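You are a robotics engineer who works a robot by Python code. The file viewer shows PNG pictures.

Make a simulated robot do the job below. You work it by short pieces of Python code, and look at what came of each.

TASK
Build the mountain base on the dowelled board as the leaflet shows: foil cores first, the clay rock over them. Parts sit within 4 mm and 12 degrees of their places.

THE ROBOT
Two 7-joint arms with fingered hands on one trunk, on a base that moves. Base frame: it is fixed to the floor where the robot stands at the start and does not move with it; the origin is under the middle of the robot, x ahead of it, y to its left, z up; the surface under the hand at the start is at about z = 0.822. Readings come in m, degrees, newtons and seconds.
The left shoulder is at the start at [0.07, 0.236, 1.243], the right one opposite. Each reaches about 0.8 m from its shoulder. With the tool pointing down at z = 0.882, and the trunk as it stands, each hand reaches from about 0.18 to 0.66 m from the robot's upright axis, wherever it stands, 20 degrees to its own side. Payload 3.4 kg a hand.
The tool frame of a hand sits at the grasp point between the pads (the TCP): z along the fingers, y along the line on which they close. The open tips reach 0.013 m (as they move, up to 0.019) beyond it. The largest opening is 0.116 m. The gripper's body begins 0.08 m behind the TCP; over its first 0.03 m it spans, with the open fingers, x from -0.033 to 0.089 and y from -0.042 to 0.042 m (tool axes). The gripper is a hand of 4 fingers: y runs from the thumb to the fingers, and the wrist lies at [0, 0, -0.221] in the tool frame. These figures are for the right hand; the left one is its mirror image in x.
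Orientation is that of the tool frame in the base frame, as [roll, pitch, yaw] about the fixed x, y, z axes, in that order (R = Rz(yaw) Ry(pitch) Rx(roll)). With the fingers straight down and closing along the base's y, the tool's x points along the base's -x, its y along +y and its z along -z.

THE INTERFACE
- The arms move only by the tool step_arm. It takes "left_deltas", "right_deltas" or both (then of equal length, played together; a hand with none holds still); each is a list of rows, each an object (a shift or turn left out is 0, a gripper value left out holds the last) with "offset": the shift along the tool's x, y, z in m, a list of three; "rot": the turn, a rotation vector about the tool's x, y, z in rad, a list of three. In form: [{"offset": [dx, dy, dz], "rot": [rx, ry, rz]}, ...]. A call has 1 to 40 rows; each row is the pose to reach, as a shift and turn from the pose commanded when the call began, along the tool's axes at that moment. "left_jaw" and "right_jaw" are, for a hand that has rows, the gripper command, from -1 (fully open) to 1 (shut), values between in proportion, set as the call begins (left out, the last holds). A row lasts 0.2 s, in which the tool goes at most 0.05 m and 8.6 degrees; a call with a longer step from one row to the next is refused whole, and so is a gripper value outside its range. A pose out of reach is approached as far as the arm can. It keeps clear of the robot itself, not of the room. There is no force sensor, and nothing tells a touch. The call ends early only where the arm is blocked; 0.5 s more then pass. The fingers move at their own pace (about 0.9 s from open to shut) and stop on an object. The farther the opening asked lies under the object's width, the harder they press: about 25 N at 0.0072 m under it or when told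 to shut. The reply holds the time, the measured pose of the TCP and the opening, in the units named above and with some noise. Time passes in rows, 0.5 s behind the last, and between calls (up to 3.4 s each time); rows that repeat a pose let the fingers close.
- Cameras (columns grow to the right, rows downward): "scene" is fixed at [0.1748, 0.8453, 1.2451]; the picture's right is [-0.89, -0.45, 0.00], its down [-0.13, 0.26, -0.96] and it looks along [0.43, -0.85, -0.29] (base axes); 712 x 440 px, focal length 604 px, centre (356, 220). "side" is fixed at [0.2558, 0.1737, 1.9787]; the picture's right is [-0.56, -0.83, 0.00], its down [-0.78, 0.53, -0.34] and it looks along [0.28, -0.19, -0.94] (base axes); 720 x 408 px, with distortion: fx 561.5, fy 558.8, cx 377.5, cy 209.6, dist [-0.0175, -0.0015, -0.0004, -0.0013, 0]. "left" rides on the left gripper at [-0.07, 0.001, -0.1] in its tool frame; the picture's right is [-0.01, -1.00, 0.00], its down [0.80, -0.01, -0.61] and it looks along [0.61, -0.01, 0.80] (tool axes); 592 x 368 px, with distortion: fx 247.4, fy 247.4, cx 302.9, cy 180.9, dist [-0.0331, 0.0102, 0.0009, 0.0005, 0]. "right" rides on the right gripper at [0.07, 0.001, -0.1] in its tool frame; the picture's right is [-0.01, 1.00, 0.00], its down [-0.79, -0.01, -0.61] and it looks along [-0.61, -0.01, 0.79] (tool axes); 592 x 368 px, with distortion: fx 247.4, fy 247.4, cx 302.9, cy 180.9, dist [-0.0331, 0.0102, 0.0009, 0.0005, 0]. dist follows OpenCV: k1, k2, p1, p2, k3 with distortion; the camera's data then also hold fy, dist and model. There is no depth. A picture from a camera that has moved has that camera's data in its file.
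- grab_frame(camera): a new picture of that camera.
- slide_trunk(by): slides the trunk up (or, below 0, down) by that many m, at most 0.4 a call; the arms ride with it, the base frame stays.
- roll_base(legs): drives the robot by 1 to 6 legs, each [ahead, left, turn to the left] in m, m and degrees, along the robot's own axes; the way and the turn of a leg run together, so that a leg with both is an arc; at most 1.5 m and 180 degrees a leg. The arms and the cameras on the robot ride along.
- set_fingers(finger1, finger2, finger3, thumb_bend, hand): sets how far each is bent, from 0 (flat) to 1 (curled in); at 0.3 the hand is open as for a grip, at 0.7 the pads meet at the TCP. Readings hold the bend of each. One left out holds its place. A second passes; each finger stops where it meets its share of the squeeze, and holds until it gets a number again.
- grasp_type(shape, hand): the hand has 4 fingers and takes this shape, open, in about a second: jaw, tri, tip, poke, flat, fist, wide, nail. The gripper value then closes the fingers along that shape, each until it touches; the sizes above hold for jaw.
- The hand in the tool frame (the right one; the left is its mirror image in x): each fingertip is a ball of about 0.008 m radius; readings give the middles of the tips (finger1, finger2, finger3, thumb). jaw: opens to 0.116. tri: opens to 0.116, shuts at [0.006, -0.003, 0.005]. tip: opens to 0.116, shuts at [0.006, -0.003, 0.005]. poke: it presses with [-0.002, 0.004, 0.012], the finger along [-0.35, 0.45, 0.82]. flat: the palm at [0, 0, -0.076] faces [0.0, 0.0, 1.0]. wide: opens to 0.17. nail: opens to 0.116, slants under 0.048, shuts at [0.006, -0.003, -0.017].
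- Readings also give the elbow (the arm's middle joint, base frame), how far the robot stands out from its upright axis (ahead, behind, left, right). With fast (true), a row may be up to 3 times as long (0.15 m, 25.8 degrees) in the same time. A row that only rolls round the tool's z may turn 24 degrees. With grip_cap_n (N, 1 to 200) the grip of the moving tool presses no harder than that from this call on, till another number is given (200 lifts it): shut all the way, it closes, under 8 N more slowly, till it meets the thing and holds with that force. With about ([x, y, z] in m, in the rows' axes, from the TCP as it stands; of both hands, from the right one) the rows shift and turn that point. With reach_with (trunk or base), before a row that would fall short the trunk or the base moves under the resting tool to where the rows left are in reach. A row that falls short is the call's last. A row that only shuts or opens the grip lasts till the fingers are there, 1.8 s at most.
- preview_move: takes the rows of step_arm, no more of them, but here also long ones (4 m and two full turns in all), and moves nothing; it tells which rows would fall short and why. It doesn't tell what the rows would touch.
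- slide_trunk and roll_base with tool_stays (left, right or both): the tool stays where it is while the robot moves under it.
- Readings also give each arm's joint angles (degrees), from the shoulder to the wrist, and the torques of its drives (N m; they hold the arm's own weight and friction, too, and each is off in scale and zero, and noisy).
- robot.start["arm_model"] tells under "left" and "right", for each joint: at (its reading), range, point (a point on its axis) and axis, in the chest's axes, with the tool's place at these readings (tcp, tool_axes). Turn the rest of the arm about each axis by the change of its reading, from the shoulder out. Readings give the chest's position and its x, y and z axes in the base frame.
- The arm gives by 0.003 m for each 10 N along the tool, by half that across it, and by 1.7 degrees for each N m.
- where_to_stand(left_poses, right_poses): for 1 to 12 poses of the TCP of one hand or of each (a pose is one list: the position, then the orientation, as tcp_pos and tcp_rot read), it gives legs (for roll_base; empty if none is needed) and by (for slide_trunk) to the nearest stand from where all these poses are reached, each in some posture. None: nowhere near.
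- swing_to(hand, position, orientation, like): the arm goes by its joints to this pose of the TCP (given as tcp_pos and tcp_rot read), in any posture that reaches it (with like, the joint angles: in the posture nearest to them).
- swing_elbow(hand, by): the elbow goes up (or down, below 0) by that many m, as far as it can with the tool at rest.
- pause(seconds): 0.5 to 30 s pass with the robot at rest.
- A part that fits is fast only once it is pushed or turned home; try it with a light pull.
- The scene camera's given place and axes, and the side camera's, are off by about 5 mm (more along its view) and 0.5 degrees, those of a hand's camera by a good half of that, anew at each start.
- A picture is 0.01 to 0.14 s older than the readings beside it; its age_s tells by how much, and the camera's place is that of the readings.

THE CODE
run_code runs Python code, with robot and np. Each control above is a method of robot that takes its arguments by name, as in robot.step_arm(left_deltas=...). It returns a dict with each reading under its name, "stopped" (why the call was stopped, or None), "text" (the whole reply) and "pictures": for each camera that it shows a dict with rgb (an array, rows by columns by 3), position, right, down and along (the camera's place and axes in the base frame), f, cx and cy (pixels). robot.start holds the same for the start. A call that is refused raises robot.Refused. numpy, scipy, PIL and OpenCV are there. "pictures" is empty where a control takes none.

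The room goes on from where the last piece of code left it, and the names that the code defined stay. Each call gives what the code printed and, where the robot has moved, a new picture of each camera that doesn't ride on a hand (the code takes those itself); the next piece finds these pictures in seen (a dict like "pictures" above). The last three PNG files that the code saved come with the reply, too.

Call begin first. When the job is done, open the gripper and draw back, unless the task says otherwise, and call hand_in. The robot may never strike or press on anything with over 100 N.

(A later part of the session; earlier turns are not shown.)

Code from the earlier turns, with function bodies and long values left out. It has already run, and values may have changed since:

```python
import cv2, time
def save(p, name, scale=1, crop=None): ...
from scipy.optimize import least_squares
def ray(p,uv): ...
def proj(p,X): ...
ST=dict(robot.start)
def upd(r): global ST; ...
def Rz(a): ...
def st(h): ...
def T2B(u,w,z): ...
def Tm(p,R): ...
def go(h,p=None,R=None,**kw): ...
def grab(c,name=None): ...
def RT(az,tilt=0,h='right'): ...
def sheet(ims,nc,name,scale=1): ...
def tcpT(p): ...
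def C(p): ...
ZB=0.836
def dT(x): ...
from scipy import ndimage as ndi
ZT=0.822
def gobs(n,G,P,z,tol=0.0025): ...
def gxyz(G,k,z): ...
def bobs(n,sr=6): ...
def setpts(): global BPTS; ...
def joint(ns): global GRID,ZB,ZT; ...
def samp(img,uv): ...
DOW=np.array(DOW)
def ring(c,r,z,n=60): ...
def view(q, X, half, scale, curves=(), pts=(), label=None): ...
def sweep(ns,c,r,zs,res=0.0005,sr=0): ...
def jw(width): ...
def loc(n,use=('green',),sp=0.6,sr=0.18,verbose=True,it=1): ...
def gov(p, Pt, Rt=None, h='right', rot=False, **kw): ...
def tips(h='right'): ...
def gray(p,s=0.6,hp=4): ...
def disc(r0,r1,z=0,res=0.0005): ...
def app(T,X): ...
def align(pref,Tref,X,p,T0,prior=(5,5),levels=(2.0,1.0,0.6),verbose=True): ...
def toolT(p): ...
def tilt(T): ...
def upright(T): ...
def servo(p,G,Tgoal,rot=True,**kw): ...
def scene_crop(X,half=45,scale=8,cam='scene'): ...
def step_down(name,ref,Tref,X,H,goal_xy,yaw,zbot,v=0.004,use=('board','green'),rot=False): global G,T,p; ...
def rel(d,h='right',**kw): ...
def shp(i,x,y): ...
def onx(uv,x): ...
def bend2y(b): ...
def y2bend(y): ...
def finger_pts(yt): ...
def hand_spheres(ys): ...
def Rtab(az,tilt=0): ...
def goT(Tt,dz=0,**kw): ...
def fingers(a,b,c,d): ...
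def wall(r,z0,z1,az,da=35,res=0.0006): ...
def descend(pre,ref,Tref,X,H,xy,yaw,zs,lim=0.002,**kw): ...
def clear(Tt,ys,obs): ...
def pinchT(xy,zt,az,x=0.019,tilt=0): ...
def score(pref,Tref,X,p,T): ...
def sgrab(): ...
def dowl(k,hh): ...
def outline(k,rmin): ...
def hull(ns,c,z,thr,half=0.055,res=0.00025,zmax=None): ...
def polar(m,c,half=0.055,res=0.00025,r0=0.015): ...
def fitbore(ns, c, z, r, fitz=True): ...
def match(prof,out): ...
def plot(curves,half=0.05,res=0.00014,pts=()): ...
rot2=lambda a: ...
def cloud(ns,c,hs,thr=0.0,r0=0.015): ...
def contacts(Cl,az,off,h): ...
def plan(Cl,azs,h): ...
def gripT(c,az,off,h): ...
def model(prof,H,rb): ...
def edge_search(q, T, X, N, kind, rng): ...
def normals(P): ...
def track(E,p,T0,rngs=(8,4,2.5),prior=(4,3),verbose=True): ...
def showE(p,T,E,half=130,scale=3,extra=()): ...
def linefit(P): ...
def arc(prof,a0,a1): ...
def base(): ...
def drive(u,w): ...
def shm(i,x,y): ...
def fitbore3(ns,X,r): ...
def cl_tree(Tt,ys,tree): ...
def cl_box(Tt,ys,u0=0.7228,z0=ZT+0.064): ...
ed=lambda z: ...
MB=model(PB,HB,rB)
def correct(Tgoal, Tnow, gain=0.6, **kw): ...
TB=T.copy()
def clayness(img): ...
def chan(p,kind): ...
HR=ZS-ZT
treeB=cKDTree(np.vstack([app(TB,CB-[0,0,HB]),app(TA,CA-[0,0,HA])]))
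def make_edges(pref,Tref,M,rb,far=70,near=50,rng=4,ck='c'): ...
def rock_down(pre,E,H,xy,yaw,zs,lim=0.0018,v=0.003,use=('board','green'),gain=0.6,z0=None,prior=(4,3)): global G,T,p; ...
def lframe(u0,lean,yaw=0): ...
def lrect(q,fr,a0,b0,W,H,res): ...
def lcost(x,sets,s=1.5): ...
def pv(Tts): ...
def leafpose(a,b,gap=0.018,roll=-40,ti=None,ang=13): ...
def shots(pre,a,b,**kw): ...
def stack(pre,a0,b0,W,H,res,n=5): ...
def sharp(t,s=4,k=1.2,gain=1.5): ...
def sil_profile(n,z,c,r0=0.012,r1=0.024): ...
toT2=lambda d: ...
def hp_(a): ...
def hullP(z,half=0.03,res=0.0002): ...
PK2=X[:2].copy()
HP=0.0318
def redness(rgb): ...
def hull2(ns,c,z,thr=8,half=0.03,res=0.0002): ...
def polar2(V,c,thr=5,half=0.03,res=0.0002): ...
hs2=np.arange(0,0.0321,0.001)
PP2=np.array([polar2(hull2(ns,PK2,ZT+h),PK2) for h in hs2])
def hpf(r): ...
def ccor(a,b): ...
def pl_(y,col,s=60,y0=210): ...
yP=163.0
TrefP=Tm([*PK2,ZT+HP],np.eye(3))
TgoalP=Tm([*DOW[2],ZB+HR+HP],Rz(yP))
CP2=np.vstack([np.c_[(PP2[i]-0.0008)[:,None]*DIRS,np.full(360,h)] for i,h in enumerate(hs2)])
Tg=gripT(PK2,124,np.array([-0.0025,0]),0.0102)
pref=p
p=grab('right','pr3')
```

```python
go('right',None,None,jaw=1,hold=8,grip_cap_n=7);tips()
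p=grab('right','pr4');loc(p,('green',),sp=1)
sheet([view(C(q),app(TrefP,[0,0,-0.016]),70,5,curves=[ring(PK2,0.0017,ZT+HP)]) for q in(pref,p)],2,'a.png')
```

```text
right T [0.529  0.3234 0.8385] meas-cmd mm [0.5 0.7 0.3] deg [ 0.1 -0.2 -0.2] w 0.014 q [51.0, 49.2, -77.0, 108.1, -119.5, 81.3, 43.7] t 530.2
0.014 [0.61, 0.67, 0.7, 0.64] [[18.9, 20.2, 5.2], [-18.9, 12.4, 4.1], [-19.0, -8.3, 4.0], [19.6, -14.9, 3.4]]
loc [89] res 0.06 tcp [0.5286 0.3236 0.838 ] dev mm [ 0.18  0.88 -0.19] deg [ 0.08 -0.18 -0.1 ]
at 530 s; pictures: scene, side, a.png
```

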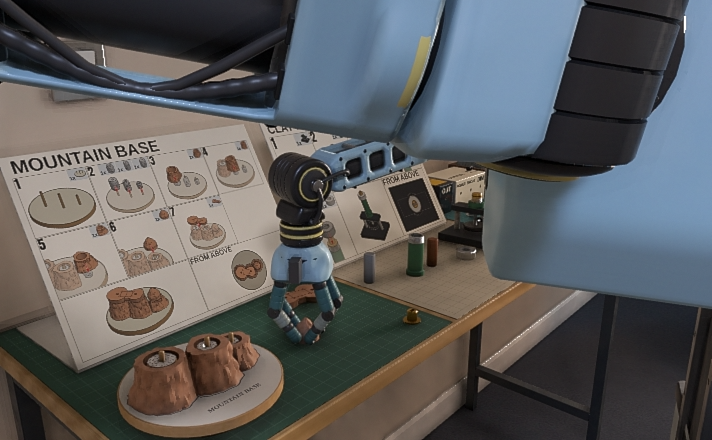

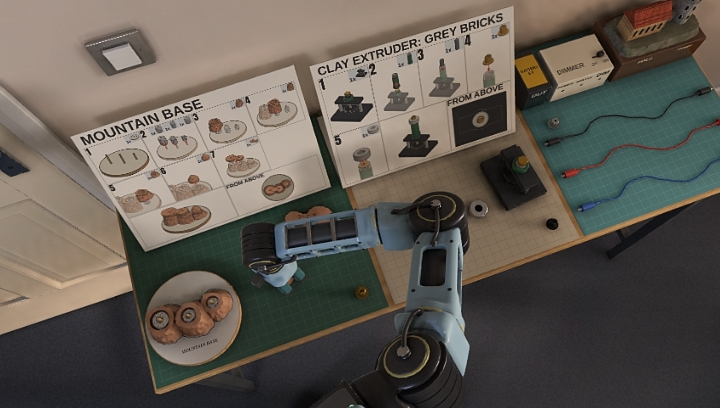

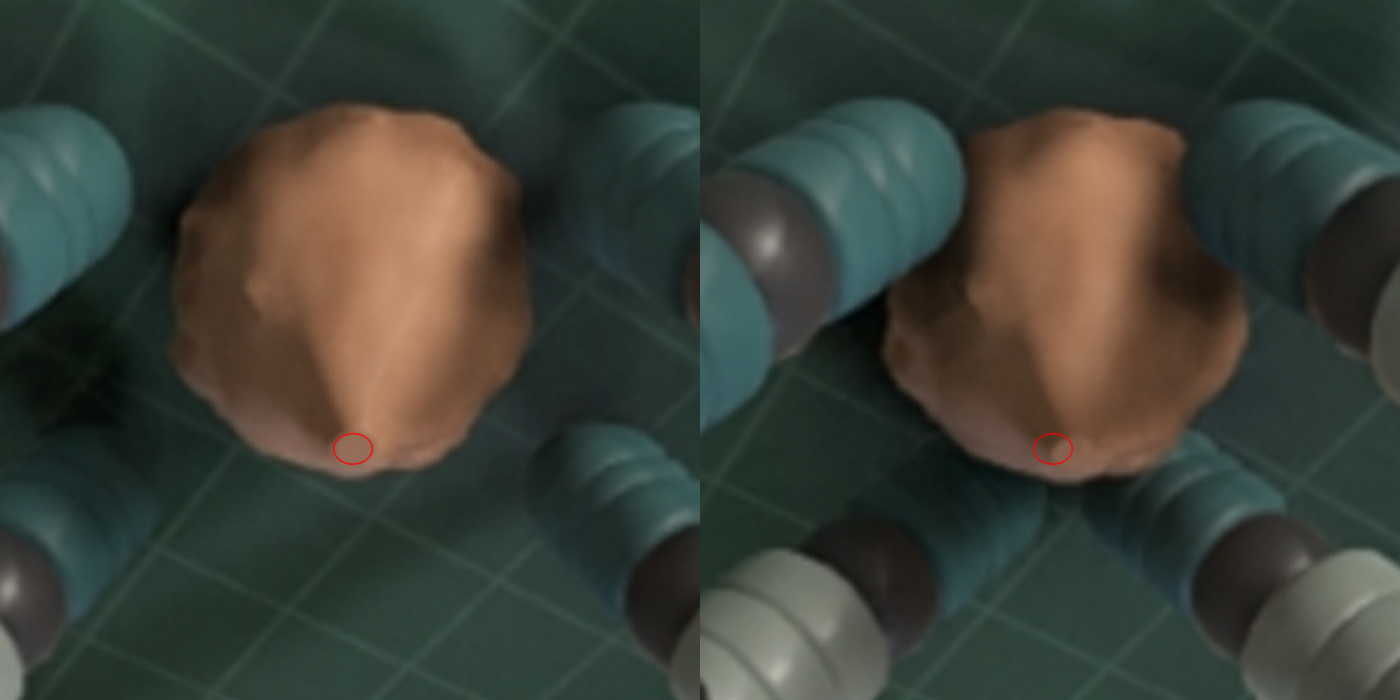

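```python
from scipy.interpolate import RegularGridInterpolator as RGI
RPK=RGI((hs2,np.arange(361)),np.c_[PP2,PP2[:,:1]]-0.0005,bounds_error=False,fill_value=None)
def edge2(q,uv,n,rng,kind='c'):
    img=chan(q,kind);s=np.arange(-rng-1,rng+1.01,0.25);V=samp(img,uv[:,None]+s[None,:,None]*n[:,None])
    D=V[:,:-8]-V[:,8:];ss=s[4:-4];i=np.argmax(D,1);st=D[np.arange(len(D)),i];ok=(i>0)&(i<len(ss)-1)
    off=np.array([(np.maximum(d[max(0,k-5):k+6]-0.6*d[k],0)@ss[max(0,k-5):k+6])/(np.maximum(d[max(0,k-5):k+6]-0.6*d[k],0).sum()+1e-9) for d,k in zip(D,i)])
    return uv+off[:,None]*n,st*ok
def sil_model(pref,Tref):
    q=C(pref);c=proj(q,app(Tref,[0,0,-HP+0.008]));a=np.radians(np.arange(0,360,2));n=np.c_[np.cos(a),np.sin(a)]
    uv,st=edge2(q,c+36*n,n,9)
    t=ndi.gaussian_filter1d(uv,1.2,axis=0,order=1,mode='wrap');nn=np.c_[t[:,1],-t[:,0]];nn/=np.linalg.norm(nn,axis=1,keepdims=True)
    Ti=np.linalg.inv(Tref);o=app(Ti,q['position']);d=ray(q,uv)@Tref[:3,:3];X=[]
    hh=np.arange(0,0.024,0.0005)
    for di in d:
        P=o+di*((hh-HP-o[2])/di[2])[:,None];g=np.hypot(P[:,0],P[:,1])-RPK(np.c_[hh,np.degrees(np.arctan2(P[:,1],P[:,0]))%360])
        X.append(P[np.argmin(g)])
    return np.array(X),nn,np.degrees(a)
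SX,SN,SA=sil_model(pref,TrefP)
def inr(a,rs): return np.any([((a-lo)%360)<=((hi-lo)%360) for lo,hi in rs],0)
SM=inr(SA,[(243,303),(4,186)])
def trackP(p,T0,m=None,prior=(3,3),planar=False,apex=None,verbose=True,rngs=(6,3,2)):
    m=SM if m is None else m
    q=C(p);x=np.zeros(6);T=T0
    sig=np.array([prior[0]]*3+[prior[1]]*2+[6.0])
    if planar: sig[[2,3,4]]=0.02
    for rng in rngs:
        uv,st=edge2(q,proj(q,app(T,SX[m])),SN[m],rng);ok=st>4
        X=SX[m][ok];uv=uv[ok];n=SN[m][ok]
        def f(x):
            T=T0@dT(x);r=((proj(q,app(T,X))-uv)*n).sum(1)/(0.15*rng)
            if apex is not None: r=np.r_[r,np.tile((proj(q,T[:3,3])-apex)/0.6,4)]
            return np.r_[r,x/sig]
        r=least_squares(f,x,loss='cauchy');x=r.x;T=T0@dT(x)
    if verbose: print('trackP',len(X),'x',np.round(x,2),'med',np.round(np.median(np.abs(r.fun[:len(X)]))*0.15*rng,2),'sd',np.round(np.sqrt(np.diag(np.linalg.inv(r.jac.T@r.jac))),2))
    return T
def showP(p,T,half=60,scale=6,extra=()):
    q=C(p);c=app(T,[0,0,-0.018]);im=view(q,c,half,scale,[app(T,ring([0,0],0.0017,0))]+list(extra));c2=proj(q,c)
    for u in (proj(q,app(T,SX[SM]))-c2)*scale+im.shape[0]/2: cv2.circle(im,(int(round(u[0])),int(round(u[1]))),1,(0,255,0),-1)
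    return im
T=trackP(p,TrefP,planar=True);T=trackP(p,T,planar=True);Tfree=trackP(p,T);print(T[:3,3],upright(T))
G=np.linalg.inv(toolT(p))@T;print('G',np.round(G[:3,3]*1e3,2));pg=p;G0=G.copy()
ims=[showP(p,T)]
rel([0,0,0.010],v=0.003,hold=2);tips()
p=grab('right','pr5');loc(p,('green',),sp=1)
T=trackP(p,toolT(p)@G);print(tilt(T),upright(T));ims.append(showP(p,T));sheet(ims,2,'a.png')
```

```text
trackP 122 x [-1.55 -0.27  0.01 -0.    0.   -0.7 ] med 0.13 sd [0.04 0.04 0.04 0.02 0.02 0.42]
trackP 122 x [ 0.01 -0.01  0.01 -0.    0.   -0.02] med 0.13 sd [0.04 0.04 0.03 0.02 0.02 0.42]
trackP 122 x [ 0.84 -0.16  0.46 -0.13  1.58 -0.22] med 0.11 sd [0.25 0.2  0.14 0.42 0.53 0.48]
[0.5282 0.3202 0.8546] -0.7212550855703239
G [  2.61   2.1  -16.6 ]
right T [0.5295 0.3236 0.8475] meas-cmd mm [ 1.1  0.9 -0.7] deg [ 0.1 -0.2 -0.2] w 0.014 q [51.6, 49.8, -76.3, 109.3, -118.6, 82.4, 43.8] t 531.5
0.014 [0.61, 0.67, 0.7, 0.64] [[18.9, 20.2, 5.2], [-18.9, 12.4, 4.1], [-19.0, -8.3, 4.0], [19.6, -14.9, 3.4]]
loc [101] res 0.06 tcp [0.5289 0.3229 0.8478] dev mm [ 0.49  0.18 -0.44] deg [ 0.1  -0.18 -0.09]
trackP 122 x [ 0.48  0.34  0.21 -1.12  1.16  0.24] med 0.1 sd [0.25 0.2  0.13 0.42 0.53 0.5 ]
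[1.1576 1.0904] -0.4899115436690214
at 532 s; pictures: scene, side, a.png
```

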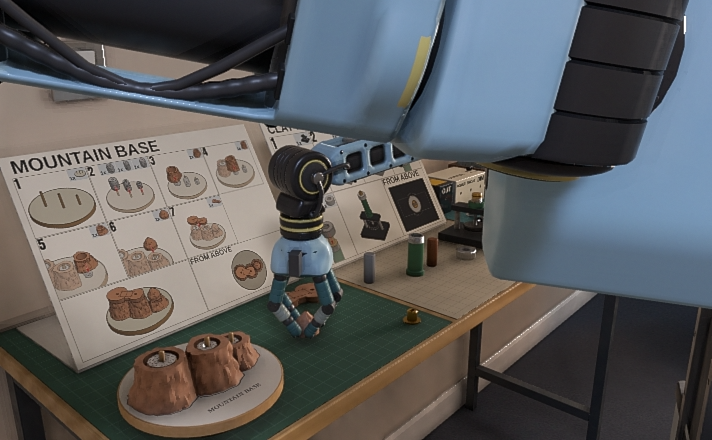

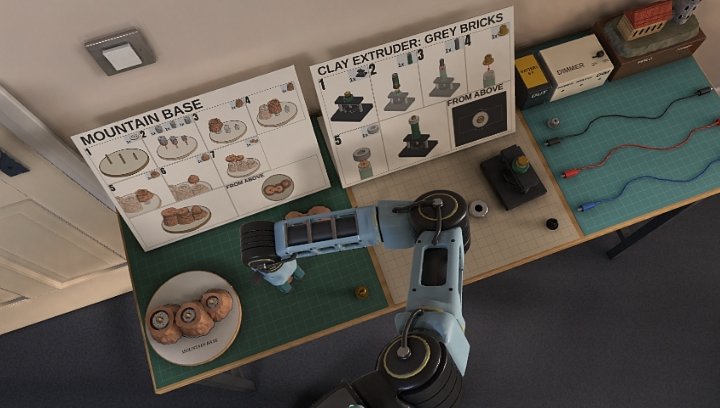

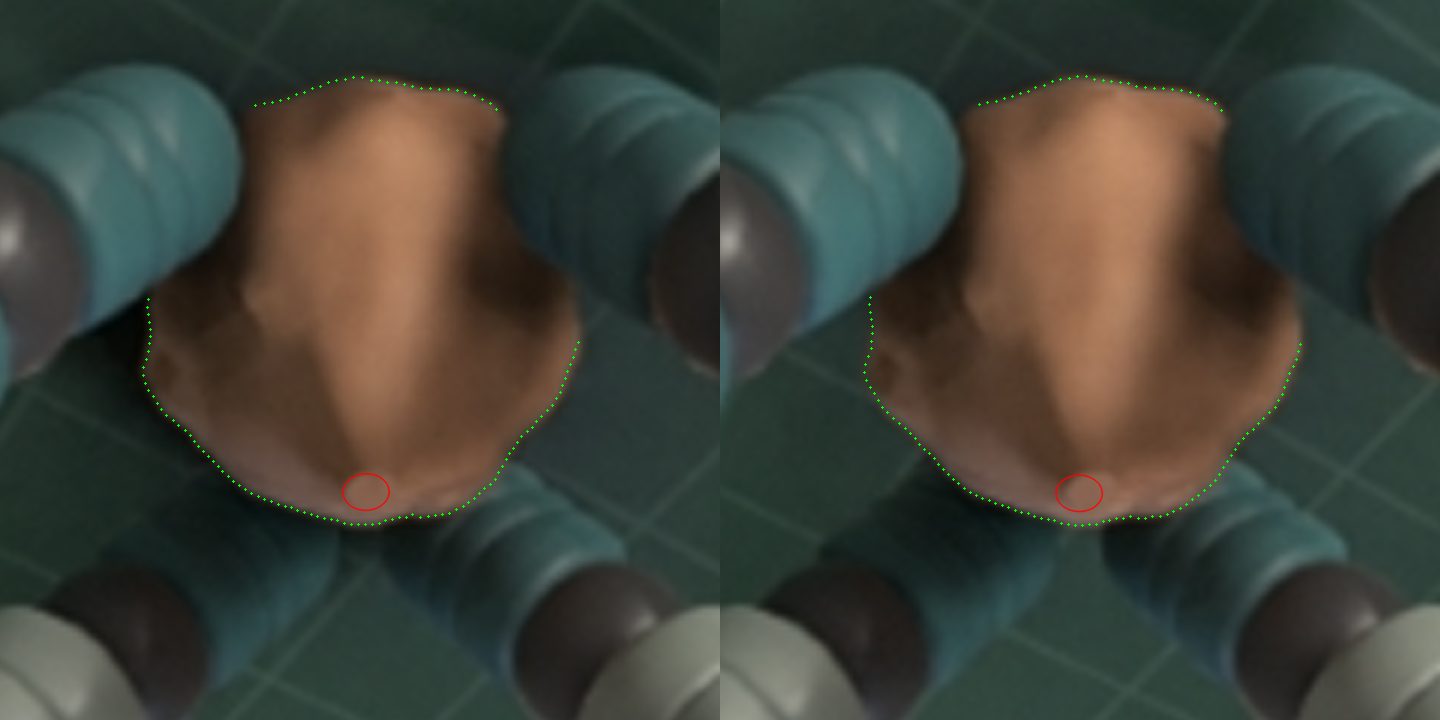

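```python
rel([0,0,0.115],v=0.012,hold=0)
Tt=TgoalP@np.linalg.inv(G0);print(Tt[:3,3],np.round(Tt[:3,:3],3))
go('right',T2B(0.52,0.38,0.965),RT(205),v=0.012,w=6,hold=0)
Rf=Rtab(287.7)
go('right',T2B(Tt[0,3],Tt[1,3],0.96),RT(287.7),v=0.012,w=6,hold=2);tips()
p=grab('right','pr6');loc(p,('board','green'),sp=1)
T=trackP(p,toolT(p)@G0,prior=(2,0.4));print(tilt(T),upright(T),T[:3,3])
save(p,'b.png',2);save(showP(p,T),'a.png')
```

```text
right T [0.528  0.3228 0.9633] meas-cmd mm [-0.5  0.1  0.1] deg [ 0.1 -0.2 -0.1] w 0.0138 q [62.5, 53.0, -69.5, 118.5, -105.6, 95.6, 47.1] t 534.1
[0.5112 0.46   0.9003] [[-0.302  0.953 -0.005]
 [ 0.953  0.302 -0.   ]
 [ 0.001 -0.005 -1.   ]]
right T [0.5212 0.3794 0.965 ] meas-cmd mm [ 1.  -0.5  0. ] deg [ 0.   0.2 -0.1] w 0.0138 q [68.7, 41.9, -75.7, 112.2, -104.6, 95.6, -28.0] t 537.4
right T [0.5102 0.46   0.9588] meas-cmd mm [-0.9 -0.2 -1.1] deg [ 0.  -0.1 -0.1] w 0.0138 q [74.9, 26.2, -83.0, 100.1, -103.5, 92.4, -105.6] t 541.0
0.0138 [0.62, 0.67, 0.7, 0.64] [[18.9, 20.2, 5.2], [-18.9, 12.4, 4.1], [-19.0, -8.3, 4.0], [19.6, -14.9, 3.4]]
loc [41] res 0.05 tcp [0.5113 0.4605 0.9592] dev mm [ 0.18  0.4  -0.73] deg [-0.03 -0.11 -0.08]
trackP 112 x [-0.53  0.11 -0.1  -0.12 -1.25 -1.09] med 0.13 sd [0.25 0.17 0.14 0.33 0.56 0.55]
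[ 0.7422 -0.4665] 161.9406817425364 [0.513  0.4634 0.9757]
at 541 s; pictures: scene, side, b.png, a.png
```

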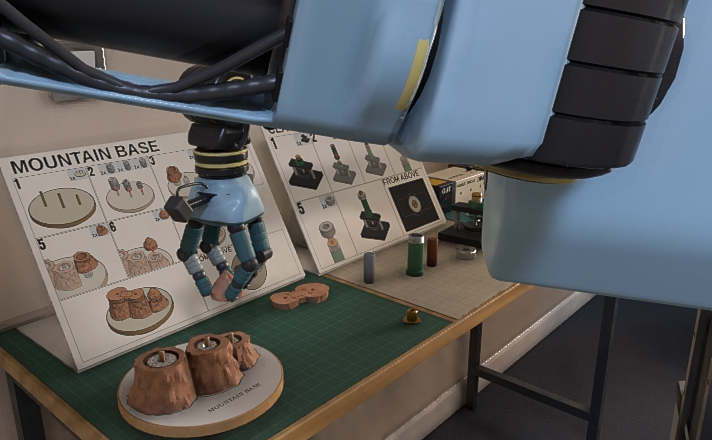

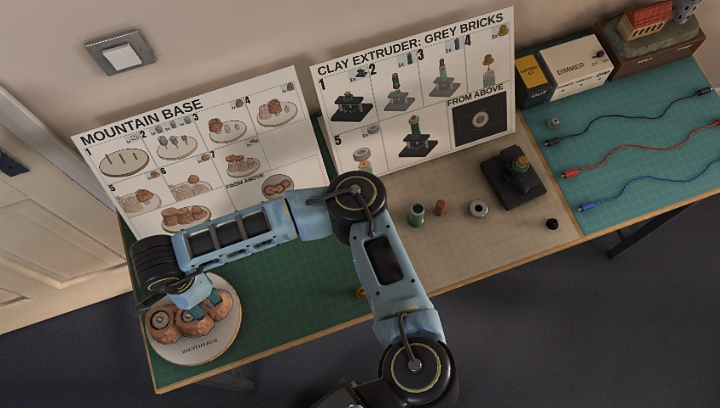

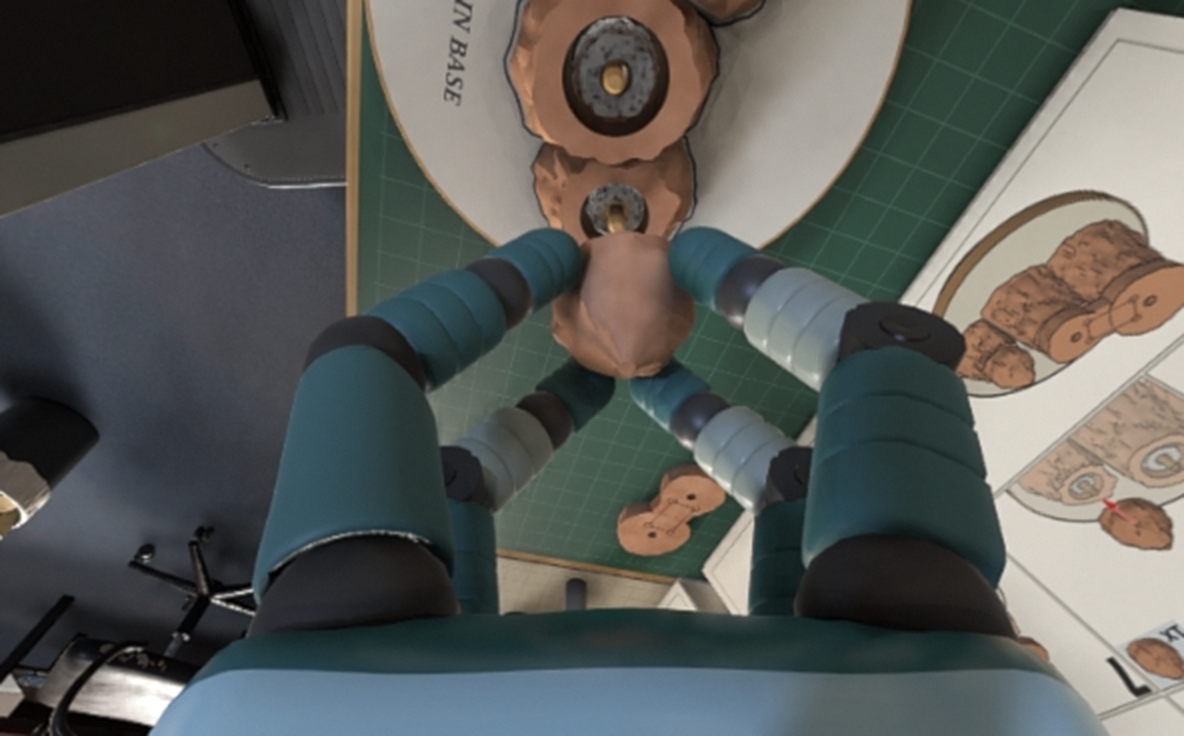

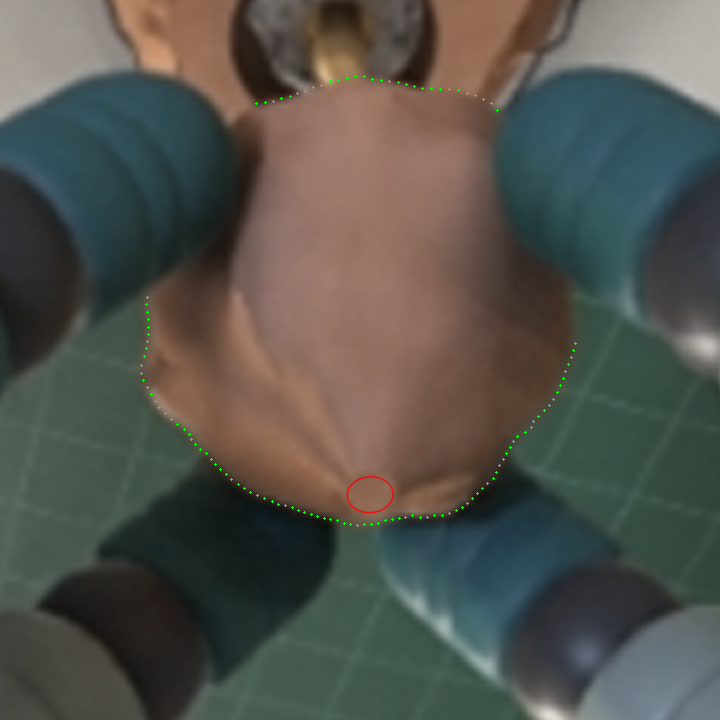

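```python
def dowS(): return [ring(DOW[2],0.003,ZB+0.037),ring(DOW[2],0.003,ZB+0.026),ring(DOW[1],0.003,ZB+0.055)]
ims0=[view(C(p),np.array([*DOW[2],ZB+0.045]),60,6,dowS())]
def peak_down(pre,zs,v=0.003,gain=0.6,lim=0.0012):
    global p,T,G
    ims=[]
    for i,zb in enumerate(zs):
        correct(Tm([*DOW[2],ZB+HR+zb+HP],Rz(yP)),toolT(p)@G0,gain,v=v,hold=2,quiet=True)
        p=grab('right',f'{pre}{i}');loc(p,('board','green'),sp=1,verbose=False)
        Tn=toolT(p)@G0
        T=trackP(p,Tn,prior=(2,0.3),verbose=False,m=inr(SA,[(4,186)]),rngs=(4,2.5,2))
        sl=(T[:3,3]-Tn[:3,3]);b0=np.array([*DOW[2],ZB+HR])
        print('zb',zb,'bottom(rigid)',np.round((app(Tn,[0,0,-HP])-b0)*1e3,1),'bottom(tracked)',np.round((app(T,[0,0,-HP])-b0)*1e3,1),'tilt',np.round(tilt(Tn),1),np.round(tilt(T),1),'yaw',round(upright(T),1),'dev',np.round((p['Tt'][:3,3]-tcpT(p)[:3,3])*1e3,1))
        ims.append(showP(p,Tn,60,4))
        if np.linalg.norm(sl)>lim: print('slip');break
    return ims
ims=peak_down('prd',[0.035,0.02,0.0135,0.013],v=0.005)
sheet(ims,4,'a.png')
s=sgrab();Tn=toolT(p)@G0
sheet(ims0+[view(s,np.array([*DOW[2],ZB+0.045]),40,9,dowS()+[app(Tn,ring([0,0],0.0175,-HP)),app(Tn,ring([0,0],0.0017,0))])],2,'b.png')
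```

```text
zb 0.035 bottom(rigid) [ 0.8  0.4 35.5] bottom(tracked) [ 0.4  0.9 35.7] tilt [-0.3  0. ] [ 1.4 -0.8] yaw 162.3 dev [ 0.8  0.6 -0.1]
zb 0.02 bottom(rigid) [-0.9 -0.  20. ] bottom(tracked) [-1.1  0.2 20.1] tilt [0.4 0.1] [ 1.8 -0.4] yaw 161.9 dev [-0.3  0.4 -0.1]
zb 0.0135 bottom(rigid) [-0.2  0.3 13.3] bottom(tracked) [-0.6  0.5 13.1] tilt [ 0.1 -0.1] [ 2.3 -0.9] yaw 162.4 dev [-0.2  0.7 -0.2]
zb 0.013 bottom(rigid) [-0.6 -0.2 13.6] bottom(tracked) [-0.7 -0.4 13.2] tilt [-0.2  0.2] [ 0.8 -0.2] yaw 162.3 dev [-0.6  0.4  0.4]
at 545 s; pictures: scene, side, a.png, b.png
```

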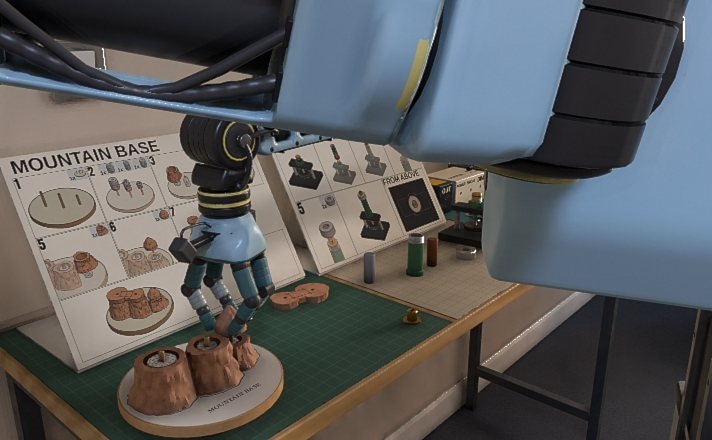

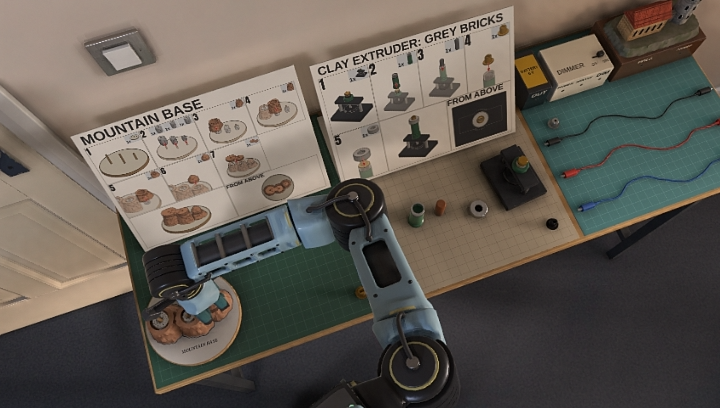

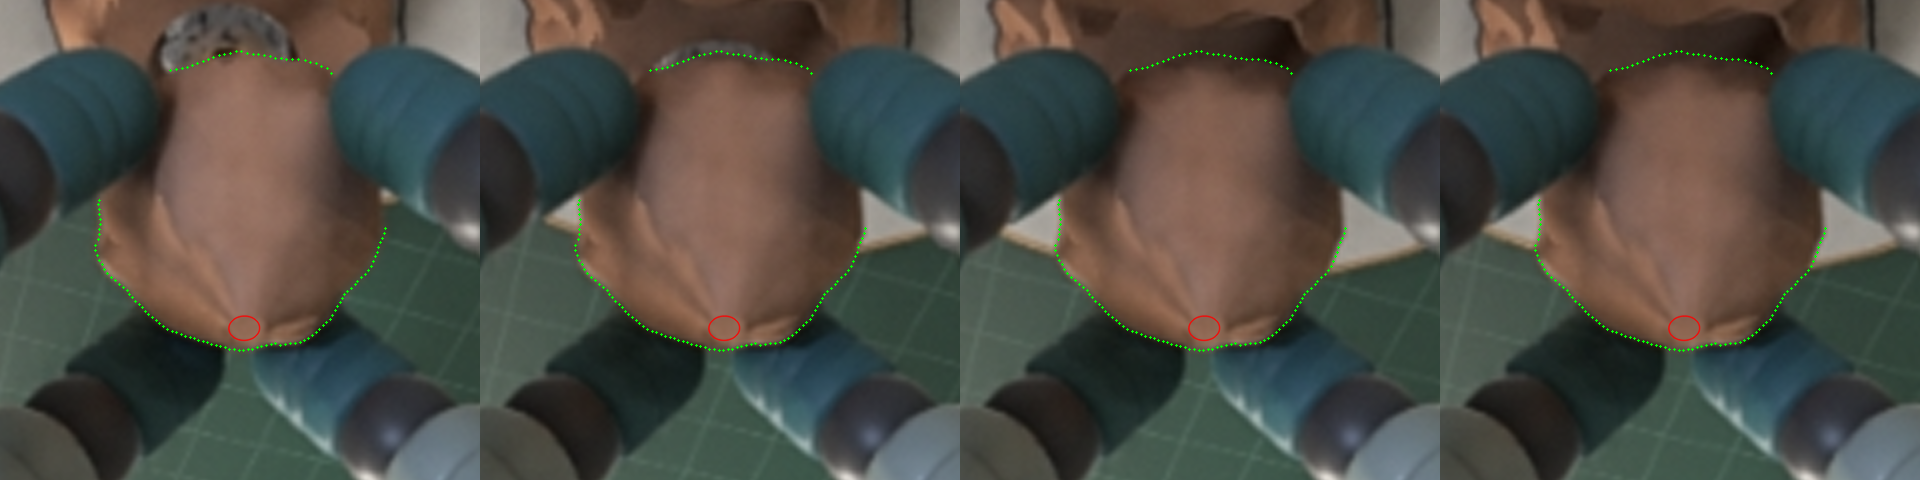

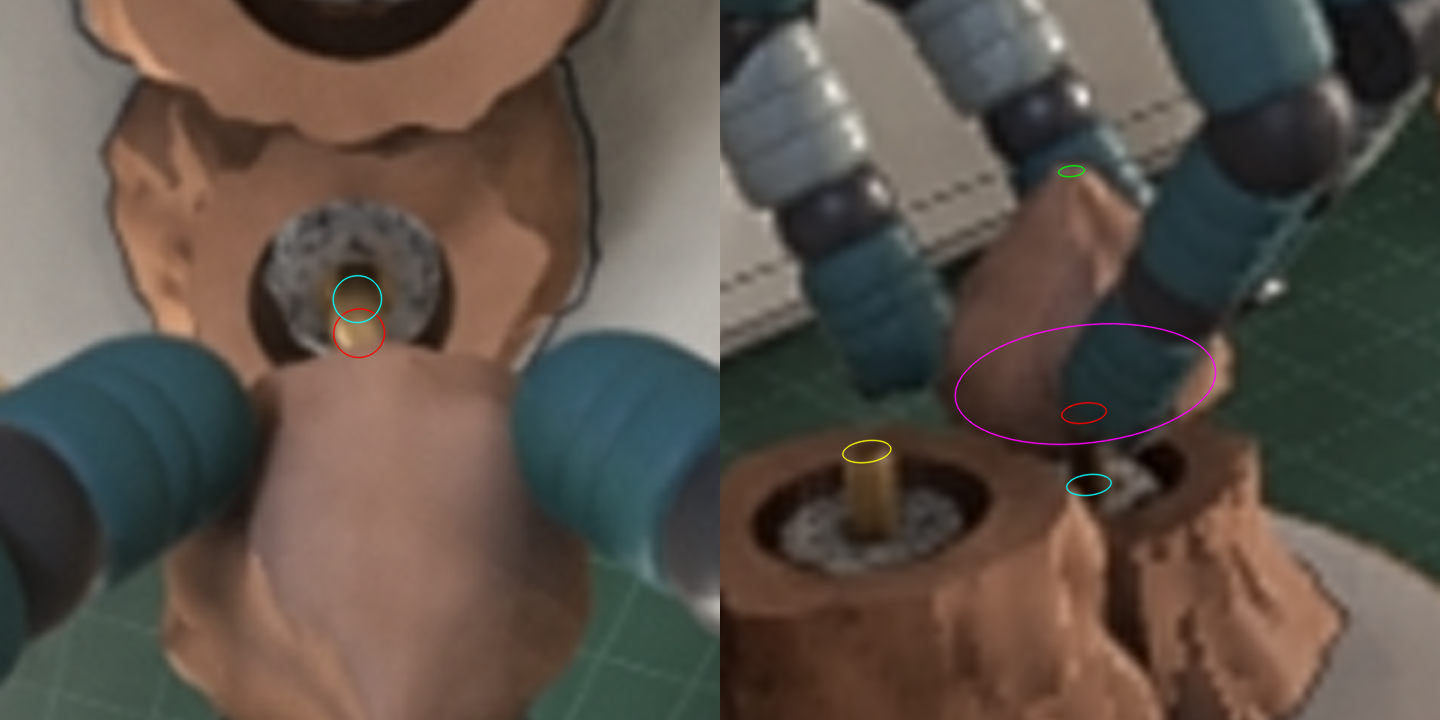

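```python
def peak_down(pre,zs,v=0.0012,gain=0.5,lim=0.0012):
    global p,T,G
    ims=[]
    for i,zb in enumerate(zs):
        b0=np.array([*DOW[2],ZB+HR]);d=b0+[0,0,zb]-app(toolT(p)@G0,[0,0,-HP]);d[:2]*=gain
        rel(d,v=v,hold=2,quiet=True)
        p=grab('right',f'{pre}{i}');loc(p,('board','green'),sp=1,verbose=False)
        Tn=toolT(p)@G0
        T=trackP(p,Tn,prior=(2,0.3),verbose=False,m=inr(SA,[(24,176)]),rngs=(4,2.5,2))
        sl=app(T,[0,0,-0.018])-app(Tn,[0,0,-0.018])
        print('zb',zb,'bottom(rigid)',np.round((app(Tn,[0,0,-HP])-b0)*1e3,1),'slip',np.round(sl*1e3,1),'tilt',np.round(tilt(Tn),1),np.round(tilt(T),1),'yaw',round(upright(T),1),'dev',np.round((p['Tt'][:3,3]-tcpT(p)[:3,3])*1e3,1))
        ims.append(showP(p,Tn,60,4))
        if np.linalg.norm(sl)>lim or p['Tt'][2,3]-tcpT(p)[2,3]>0.001: print('slip or blocked');break
    return ims
ims=peak_down('pre',[0.0115,0.0098,0.008,0.006]);tips()
sheet(ims,4,'a.png')
s=sgrab();Tn=toolT(p)@G0
save(view(s,np.array([*DOW[2],ZB+0.045]),40,9,[app(Tn,ring([0,0],0.0017,0))]),'b.png')
```

```text
zb 0.0115 bottom(rigid) [ 0.3 -0.2 11.2] slip [ 0.2 -0.2 -0.3] tilt [-0.2  0.2] [ 1.2 -0.2] yaw 161.8 dev [ 0.1  0.2 -0. ]
zb 0.0098 bottom(rigid) [0.5 0.1 9.6] slip [ 0.3 -0.2 -0.3] tilt [-0.2  0.2] [ 2.  -0.4] yaw 161.8 dev [ 0.3  0.3 -0.2]
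zb 0.008 bottom(rigid) [ 0.8 -0.4  8.4] slip [ 0.3 -0.2 -0.4] tilt [-0.2  0.2] [ 1.6 -0.4] yaw 162.1 dev [ 0.8 -0.2  0.2]
zb 0.006 bottom(rigid) [ 0.2 -0.1  5.6] slip [ 0.4 -0.5 -0.7] tilt [-0.2  0.2] [ 2.1 -0.5] yaw 161.3 dev [ 0.5 -0.1 -0.1]
0.0138 [0.62, 0.67, 0.7, 0.64] [[18.9, 20.2, 5.2], [-18.9, 12.4, 4.1], [-19.0, -8.3, 4.0], [19.6, -14.9, 3.4]]
at 549 s; pictures: scene, side, a.png, b.png
```

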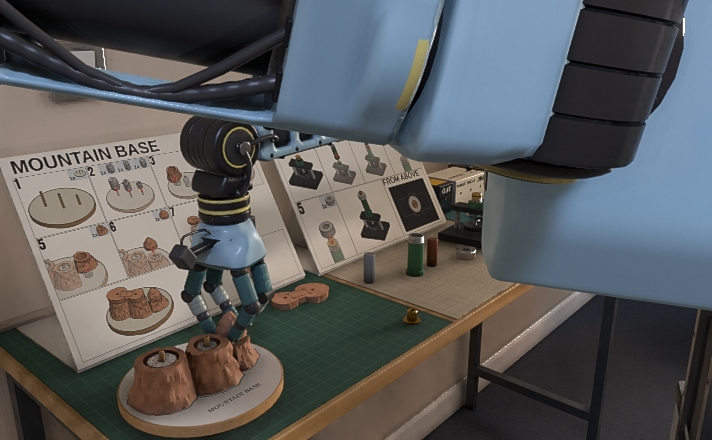

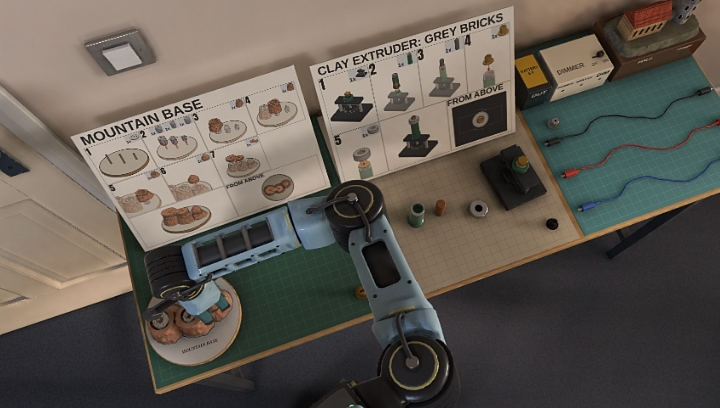

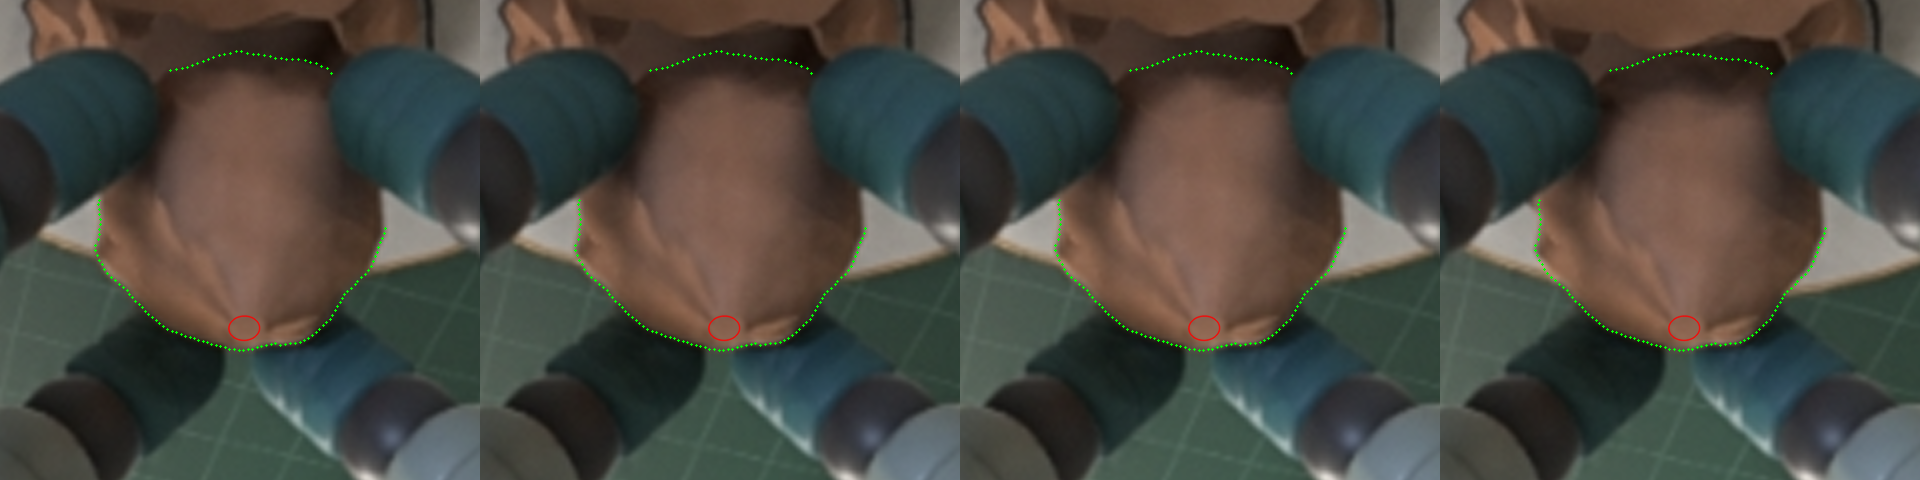

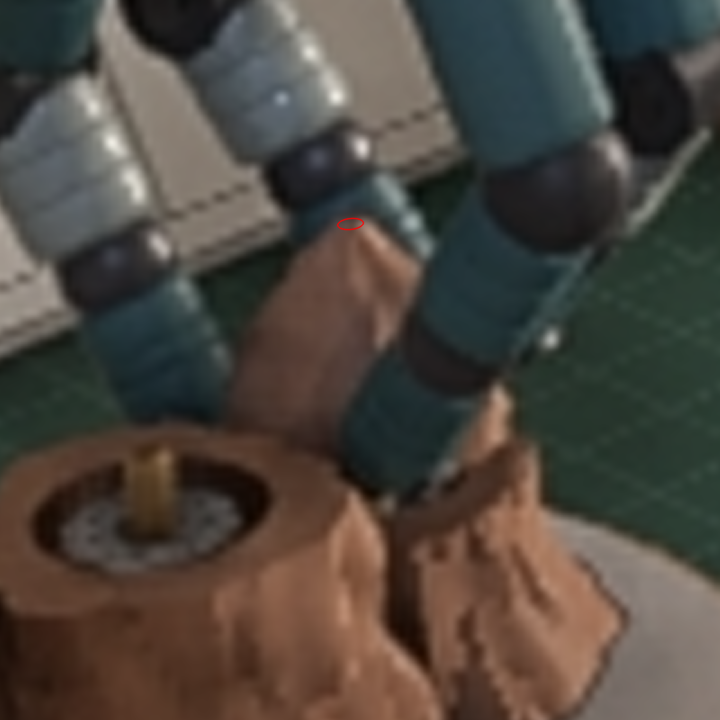

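```python
print('clear',cl_tree(toolT(p),[0.0202,0.0124,0.0083,0.0149],treeB))
ims=peak_down('prf',[0.0036,0.0016,0.0],lim=0.0016);tips()
print('clear',cl_tree(toolT(p),[0.0202,0.0124,0.0083,0.0149],treeB))
sheet(ims,3,'a.png')
s=sgrab();Tn=toolT(p)@G0
save(view(s,np.array([*DOW[2],ZB+0.045]),40,9,[app(TgoalP,ring([0,0],0.0017,0)),app(TB,MB[0])]),'b.png')
```

```text
clear 2.5
zb 0.0036 bottom(rigid) [-0.7 -0.4  3.9] slip [ 0.5 -0.7 -1. ] tilt [-0.2  0.2] [ 2.4 -0.7] yaw 161.4 dev [-0.2 -0.5  0.1]
zb 0.0016 bottom(rigid) [-0.5  0.1  1.5] slip [ 0.4 -0.4 -0.6] tilt [-0.2  0.2] [ 3.  -0.8] yaw 160.5 dev [-0.4 -0.2  0.1]
zb 0.0 bottom(rigid) [ 0.1 -0.1 -0.1] slip [ 0.3 -0.2 -0.4] tilt [-0.2  0.2] [ 3.1 -0.8] yaw 159.7 dev [ 0.2 -0.4 -0. ]
0.0137 [0.62, 0.68, 0.7, 0.64] [[18.9, 20.2, 5.2], [-18.9, 12.4, 4.1], [-19.0, -8.3, 4.0], [19.6, -14.9, 3.4]]
clear 1.9
at 552 s; pictures: scene, side, a.png, b.png
```

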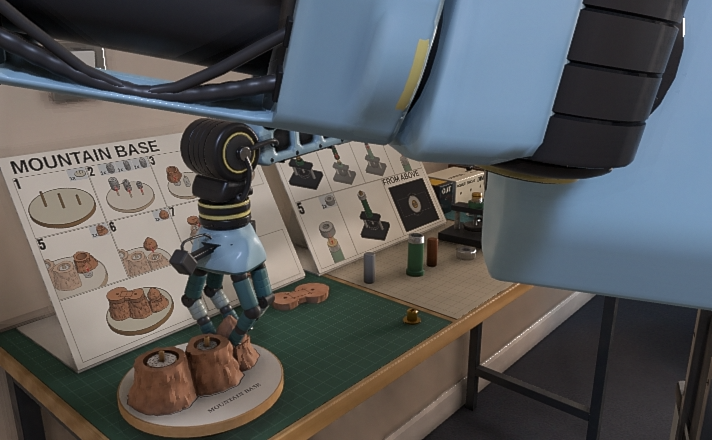

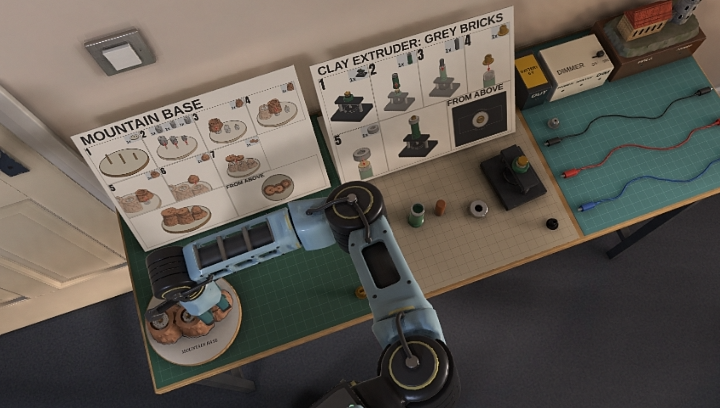

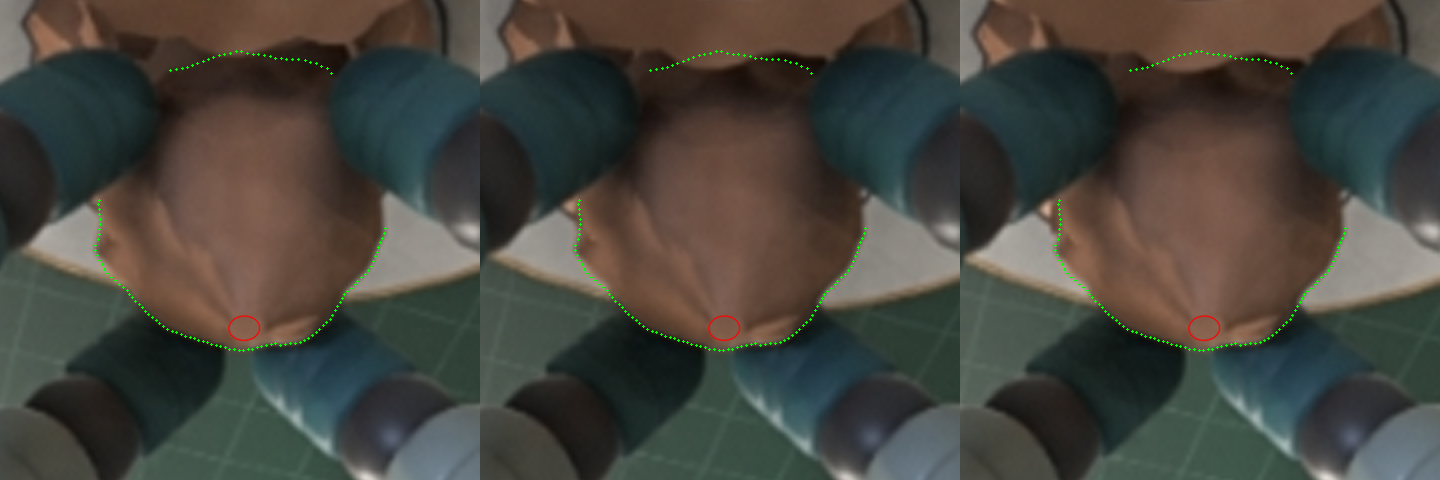

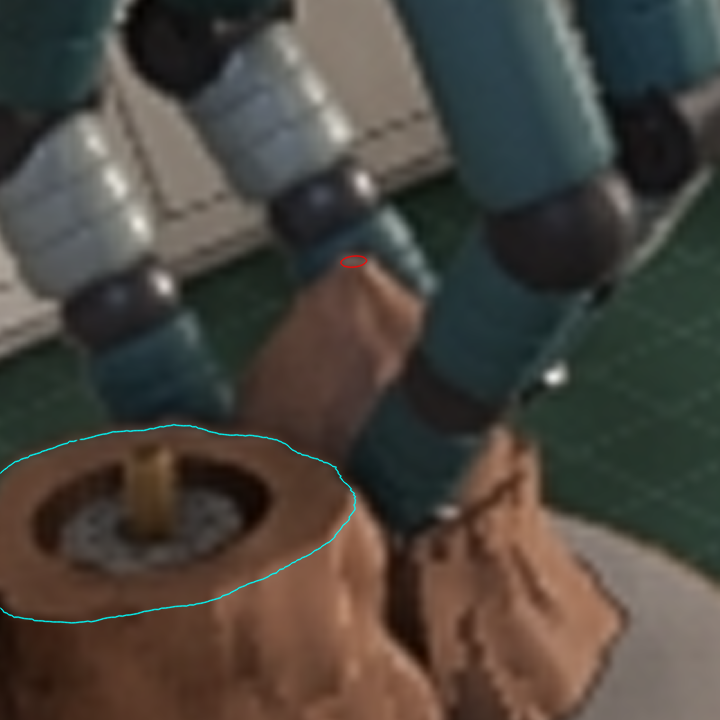

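```python
fingers(0.565,0.585,0.60,0.58)
upd(robot.pause(seconds=1.0));tips()
p=grab('right','pr7');loc(p,('board','green'),sp=1)
save(showP(p,TgoalP,60,6),'a.png')
print('clear',cl_tree(toolT(p),np.abs(np.array(ST['right_fingertips'])[:,1]),treeB))
```

```text
0.0381 [0.57, 0.64, 0.67, 0.58] [[19.3, 26.6, 5.0], [-19.4, 16.7, 3.8], [-19.2, -14.0, 3.9], [18.8, -25.8, 5.2]]
0.0395 [0.56, 0.59, 0.62, 0.57] [[19.6, 27.9, 5.5], [-18.8, 25.2, 4.8], [-18.7, -19.7, 3.8], [18.6, -26.8, 4.8]]
loc [60] res 0.05 tcp [0.5113 0.4602 0.9005] dev mm [ 0.17 -0.12  0.29] deg [-0.16 -0.05 -0.07]
clear 5.8
at 554 s; pictures: scene, side, a.png
```

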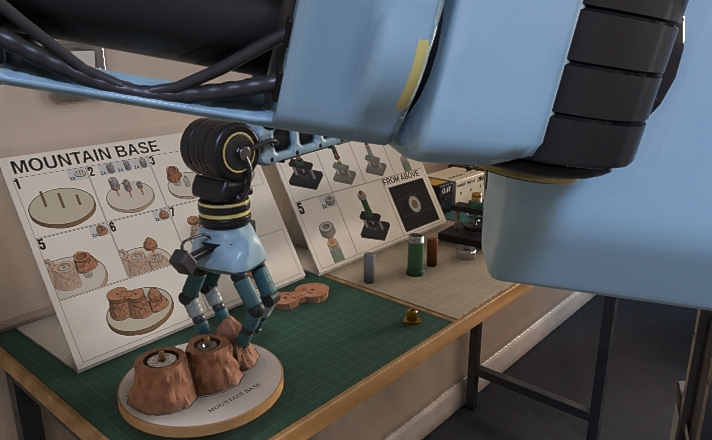

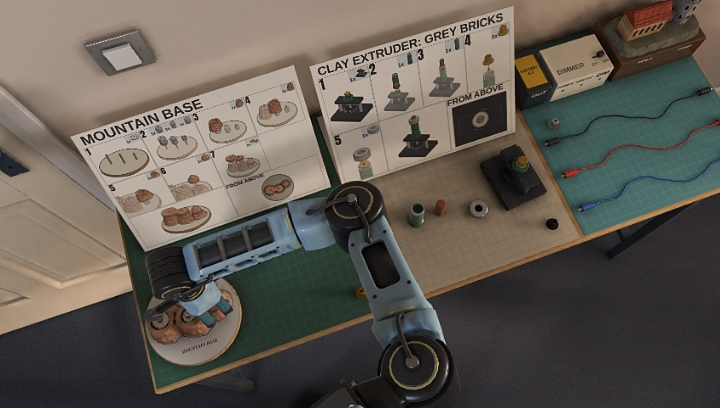

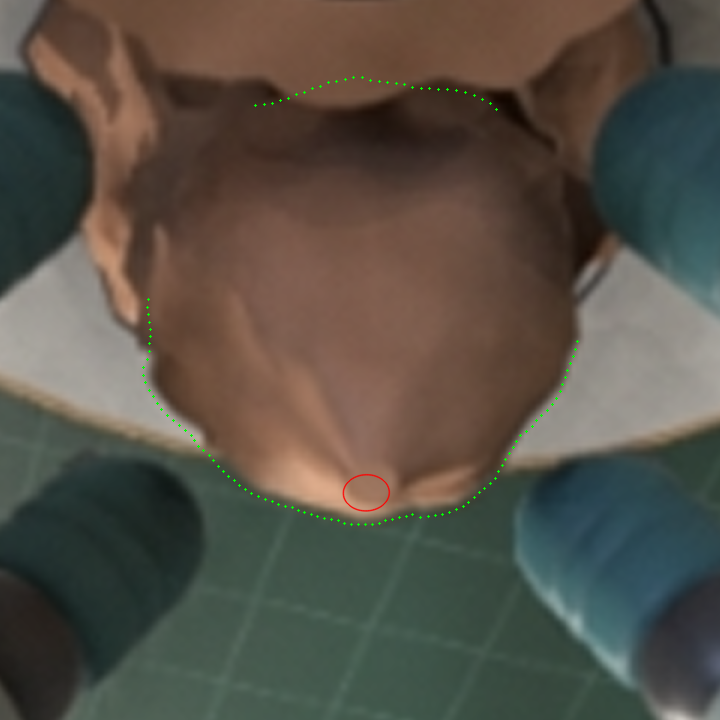

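```python
rel([0,0,0.045],v=0.005,hold=0,quiet=True)
ims=[]
for i,az in enumerate([288,243,198,153,108,63,18]):
    go('right',T2B(*DOW[2],0.945),RT(az),w=8,hold=2,jaw=jw(0.07),quiet=True)
    q=grab('right',f'pt{i}');loc(q,('board','green'),sp=1)
    ims.append(view(C(q),app(TgoalP,[0,0,-0.016]),45,4.5,curves=[app(TgoalP,ring([0,0],0.0017,0))],label=str(az)))
sheet(ims,4,'a.png')
```

```text
loc [76] res 0.05 tcp [0.5126 0.4629 0.9449] dev mm [ 0.14 -0.15 -0.05] deg [-0.28  0.01  0.12]
loc [65] res 0.04 tcp [0.5129 0.4634 0.9449] dev mm [0.41 0.24 0.01] deg [-0.09 -0.03  0.16]
loc [60] res 0.04 tcp [0.5125 0.4638 0.9452] dev mm [0.09 0.47 0.19] deg [-0.06  0.13 -0.13]
loc [52] res 0.04 tcp [0.5131 0.4632 0.9459] dev mm [0.47 0.01 0.77] deg [0.06 0.04 0.18]
loc [7, 37] res 0.06 tcp [0.5128 0.4633 0.9452] dev mm [0.36 0.14 0.22] deg [0.15 0.05 0.08]
loc [50] res 0.04 tcp [0.5124 0.4624 0.9455] dev mm [-0.08 -0.73  0.42] deg [0.08 0.08 0.1 ]
loc [6, 82] res 0.06 tcp [0.5129 0.4638 0.9448] dev mm [ 0.49  0.57 -0.2 ] deg [ 0.01 -0.09  0.15]
at 568 s; pictures: scene, side, a.png
```

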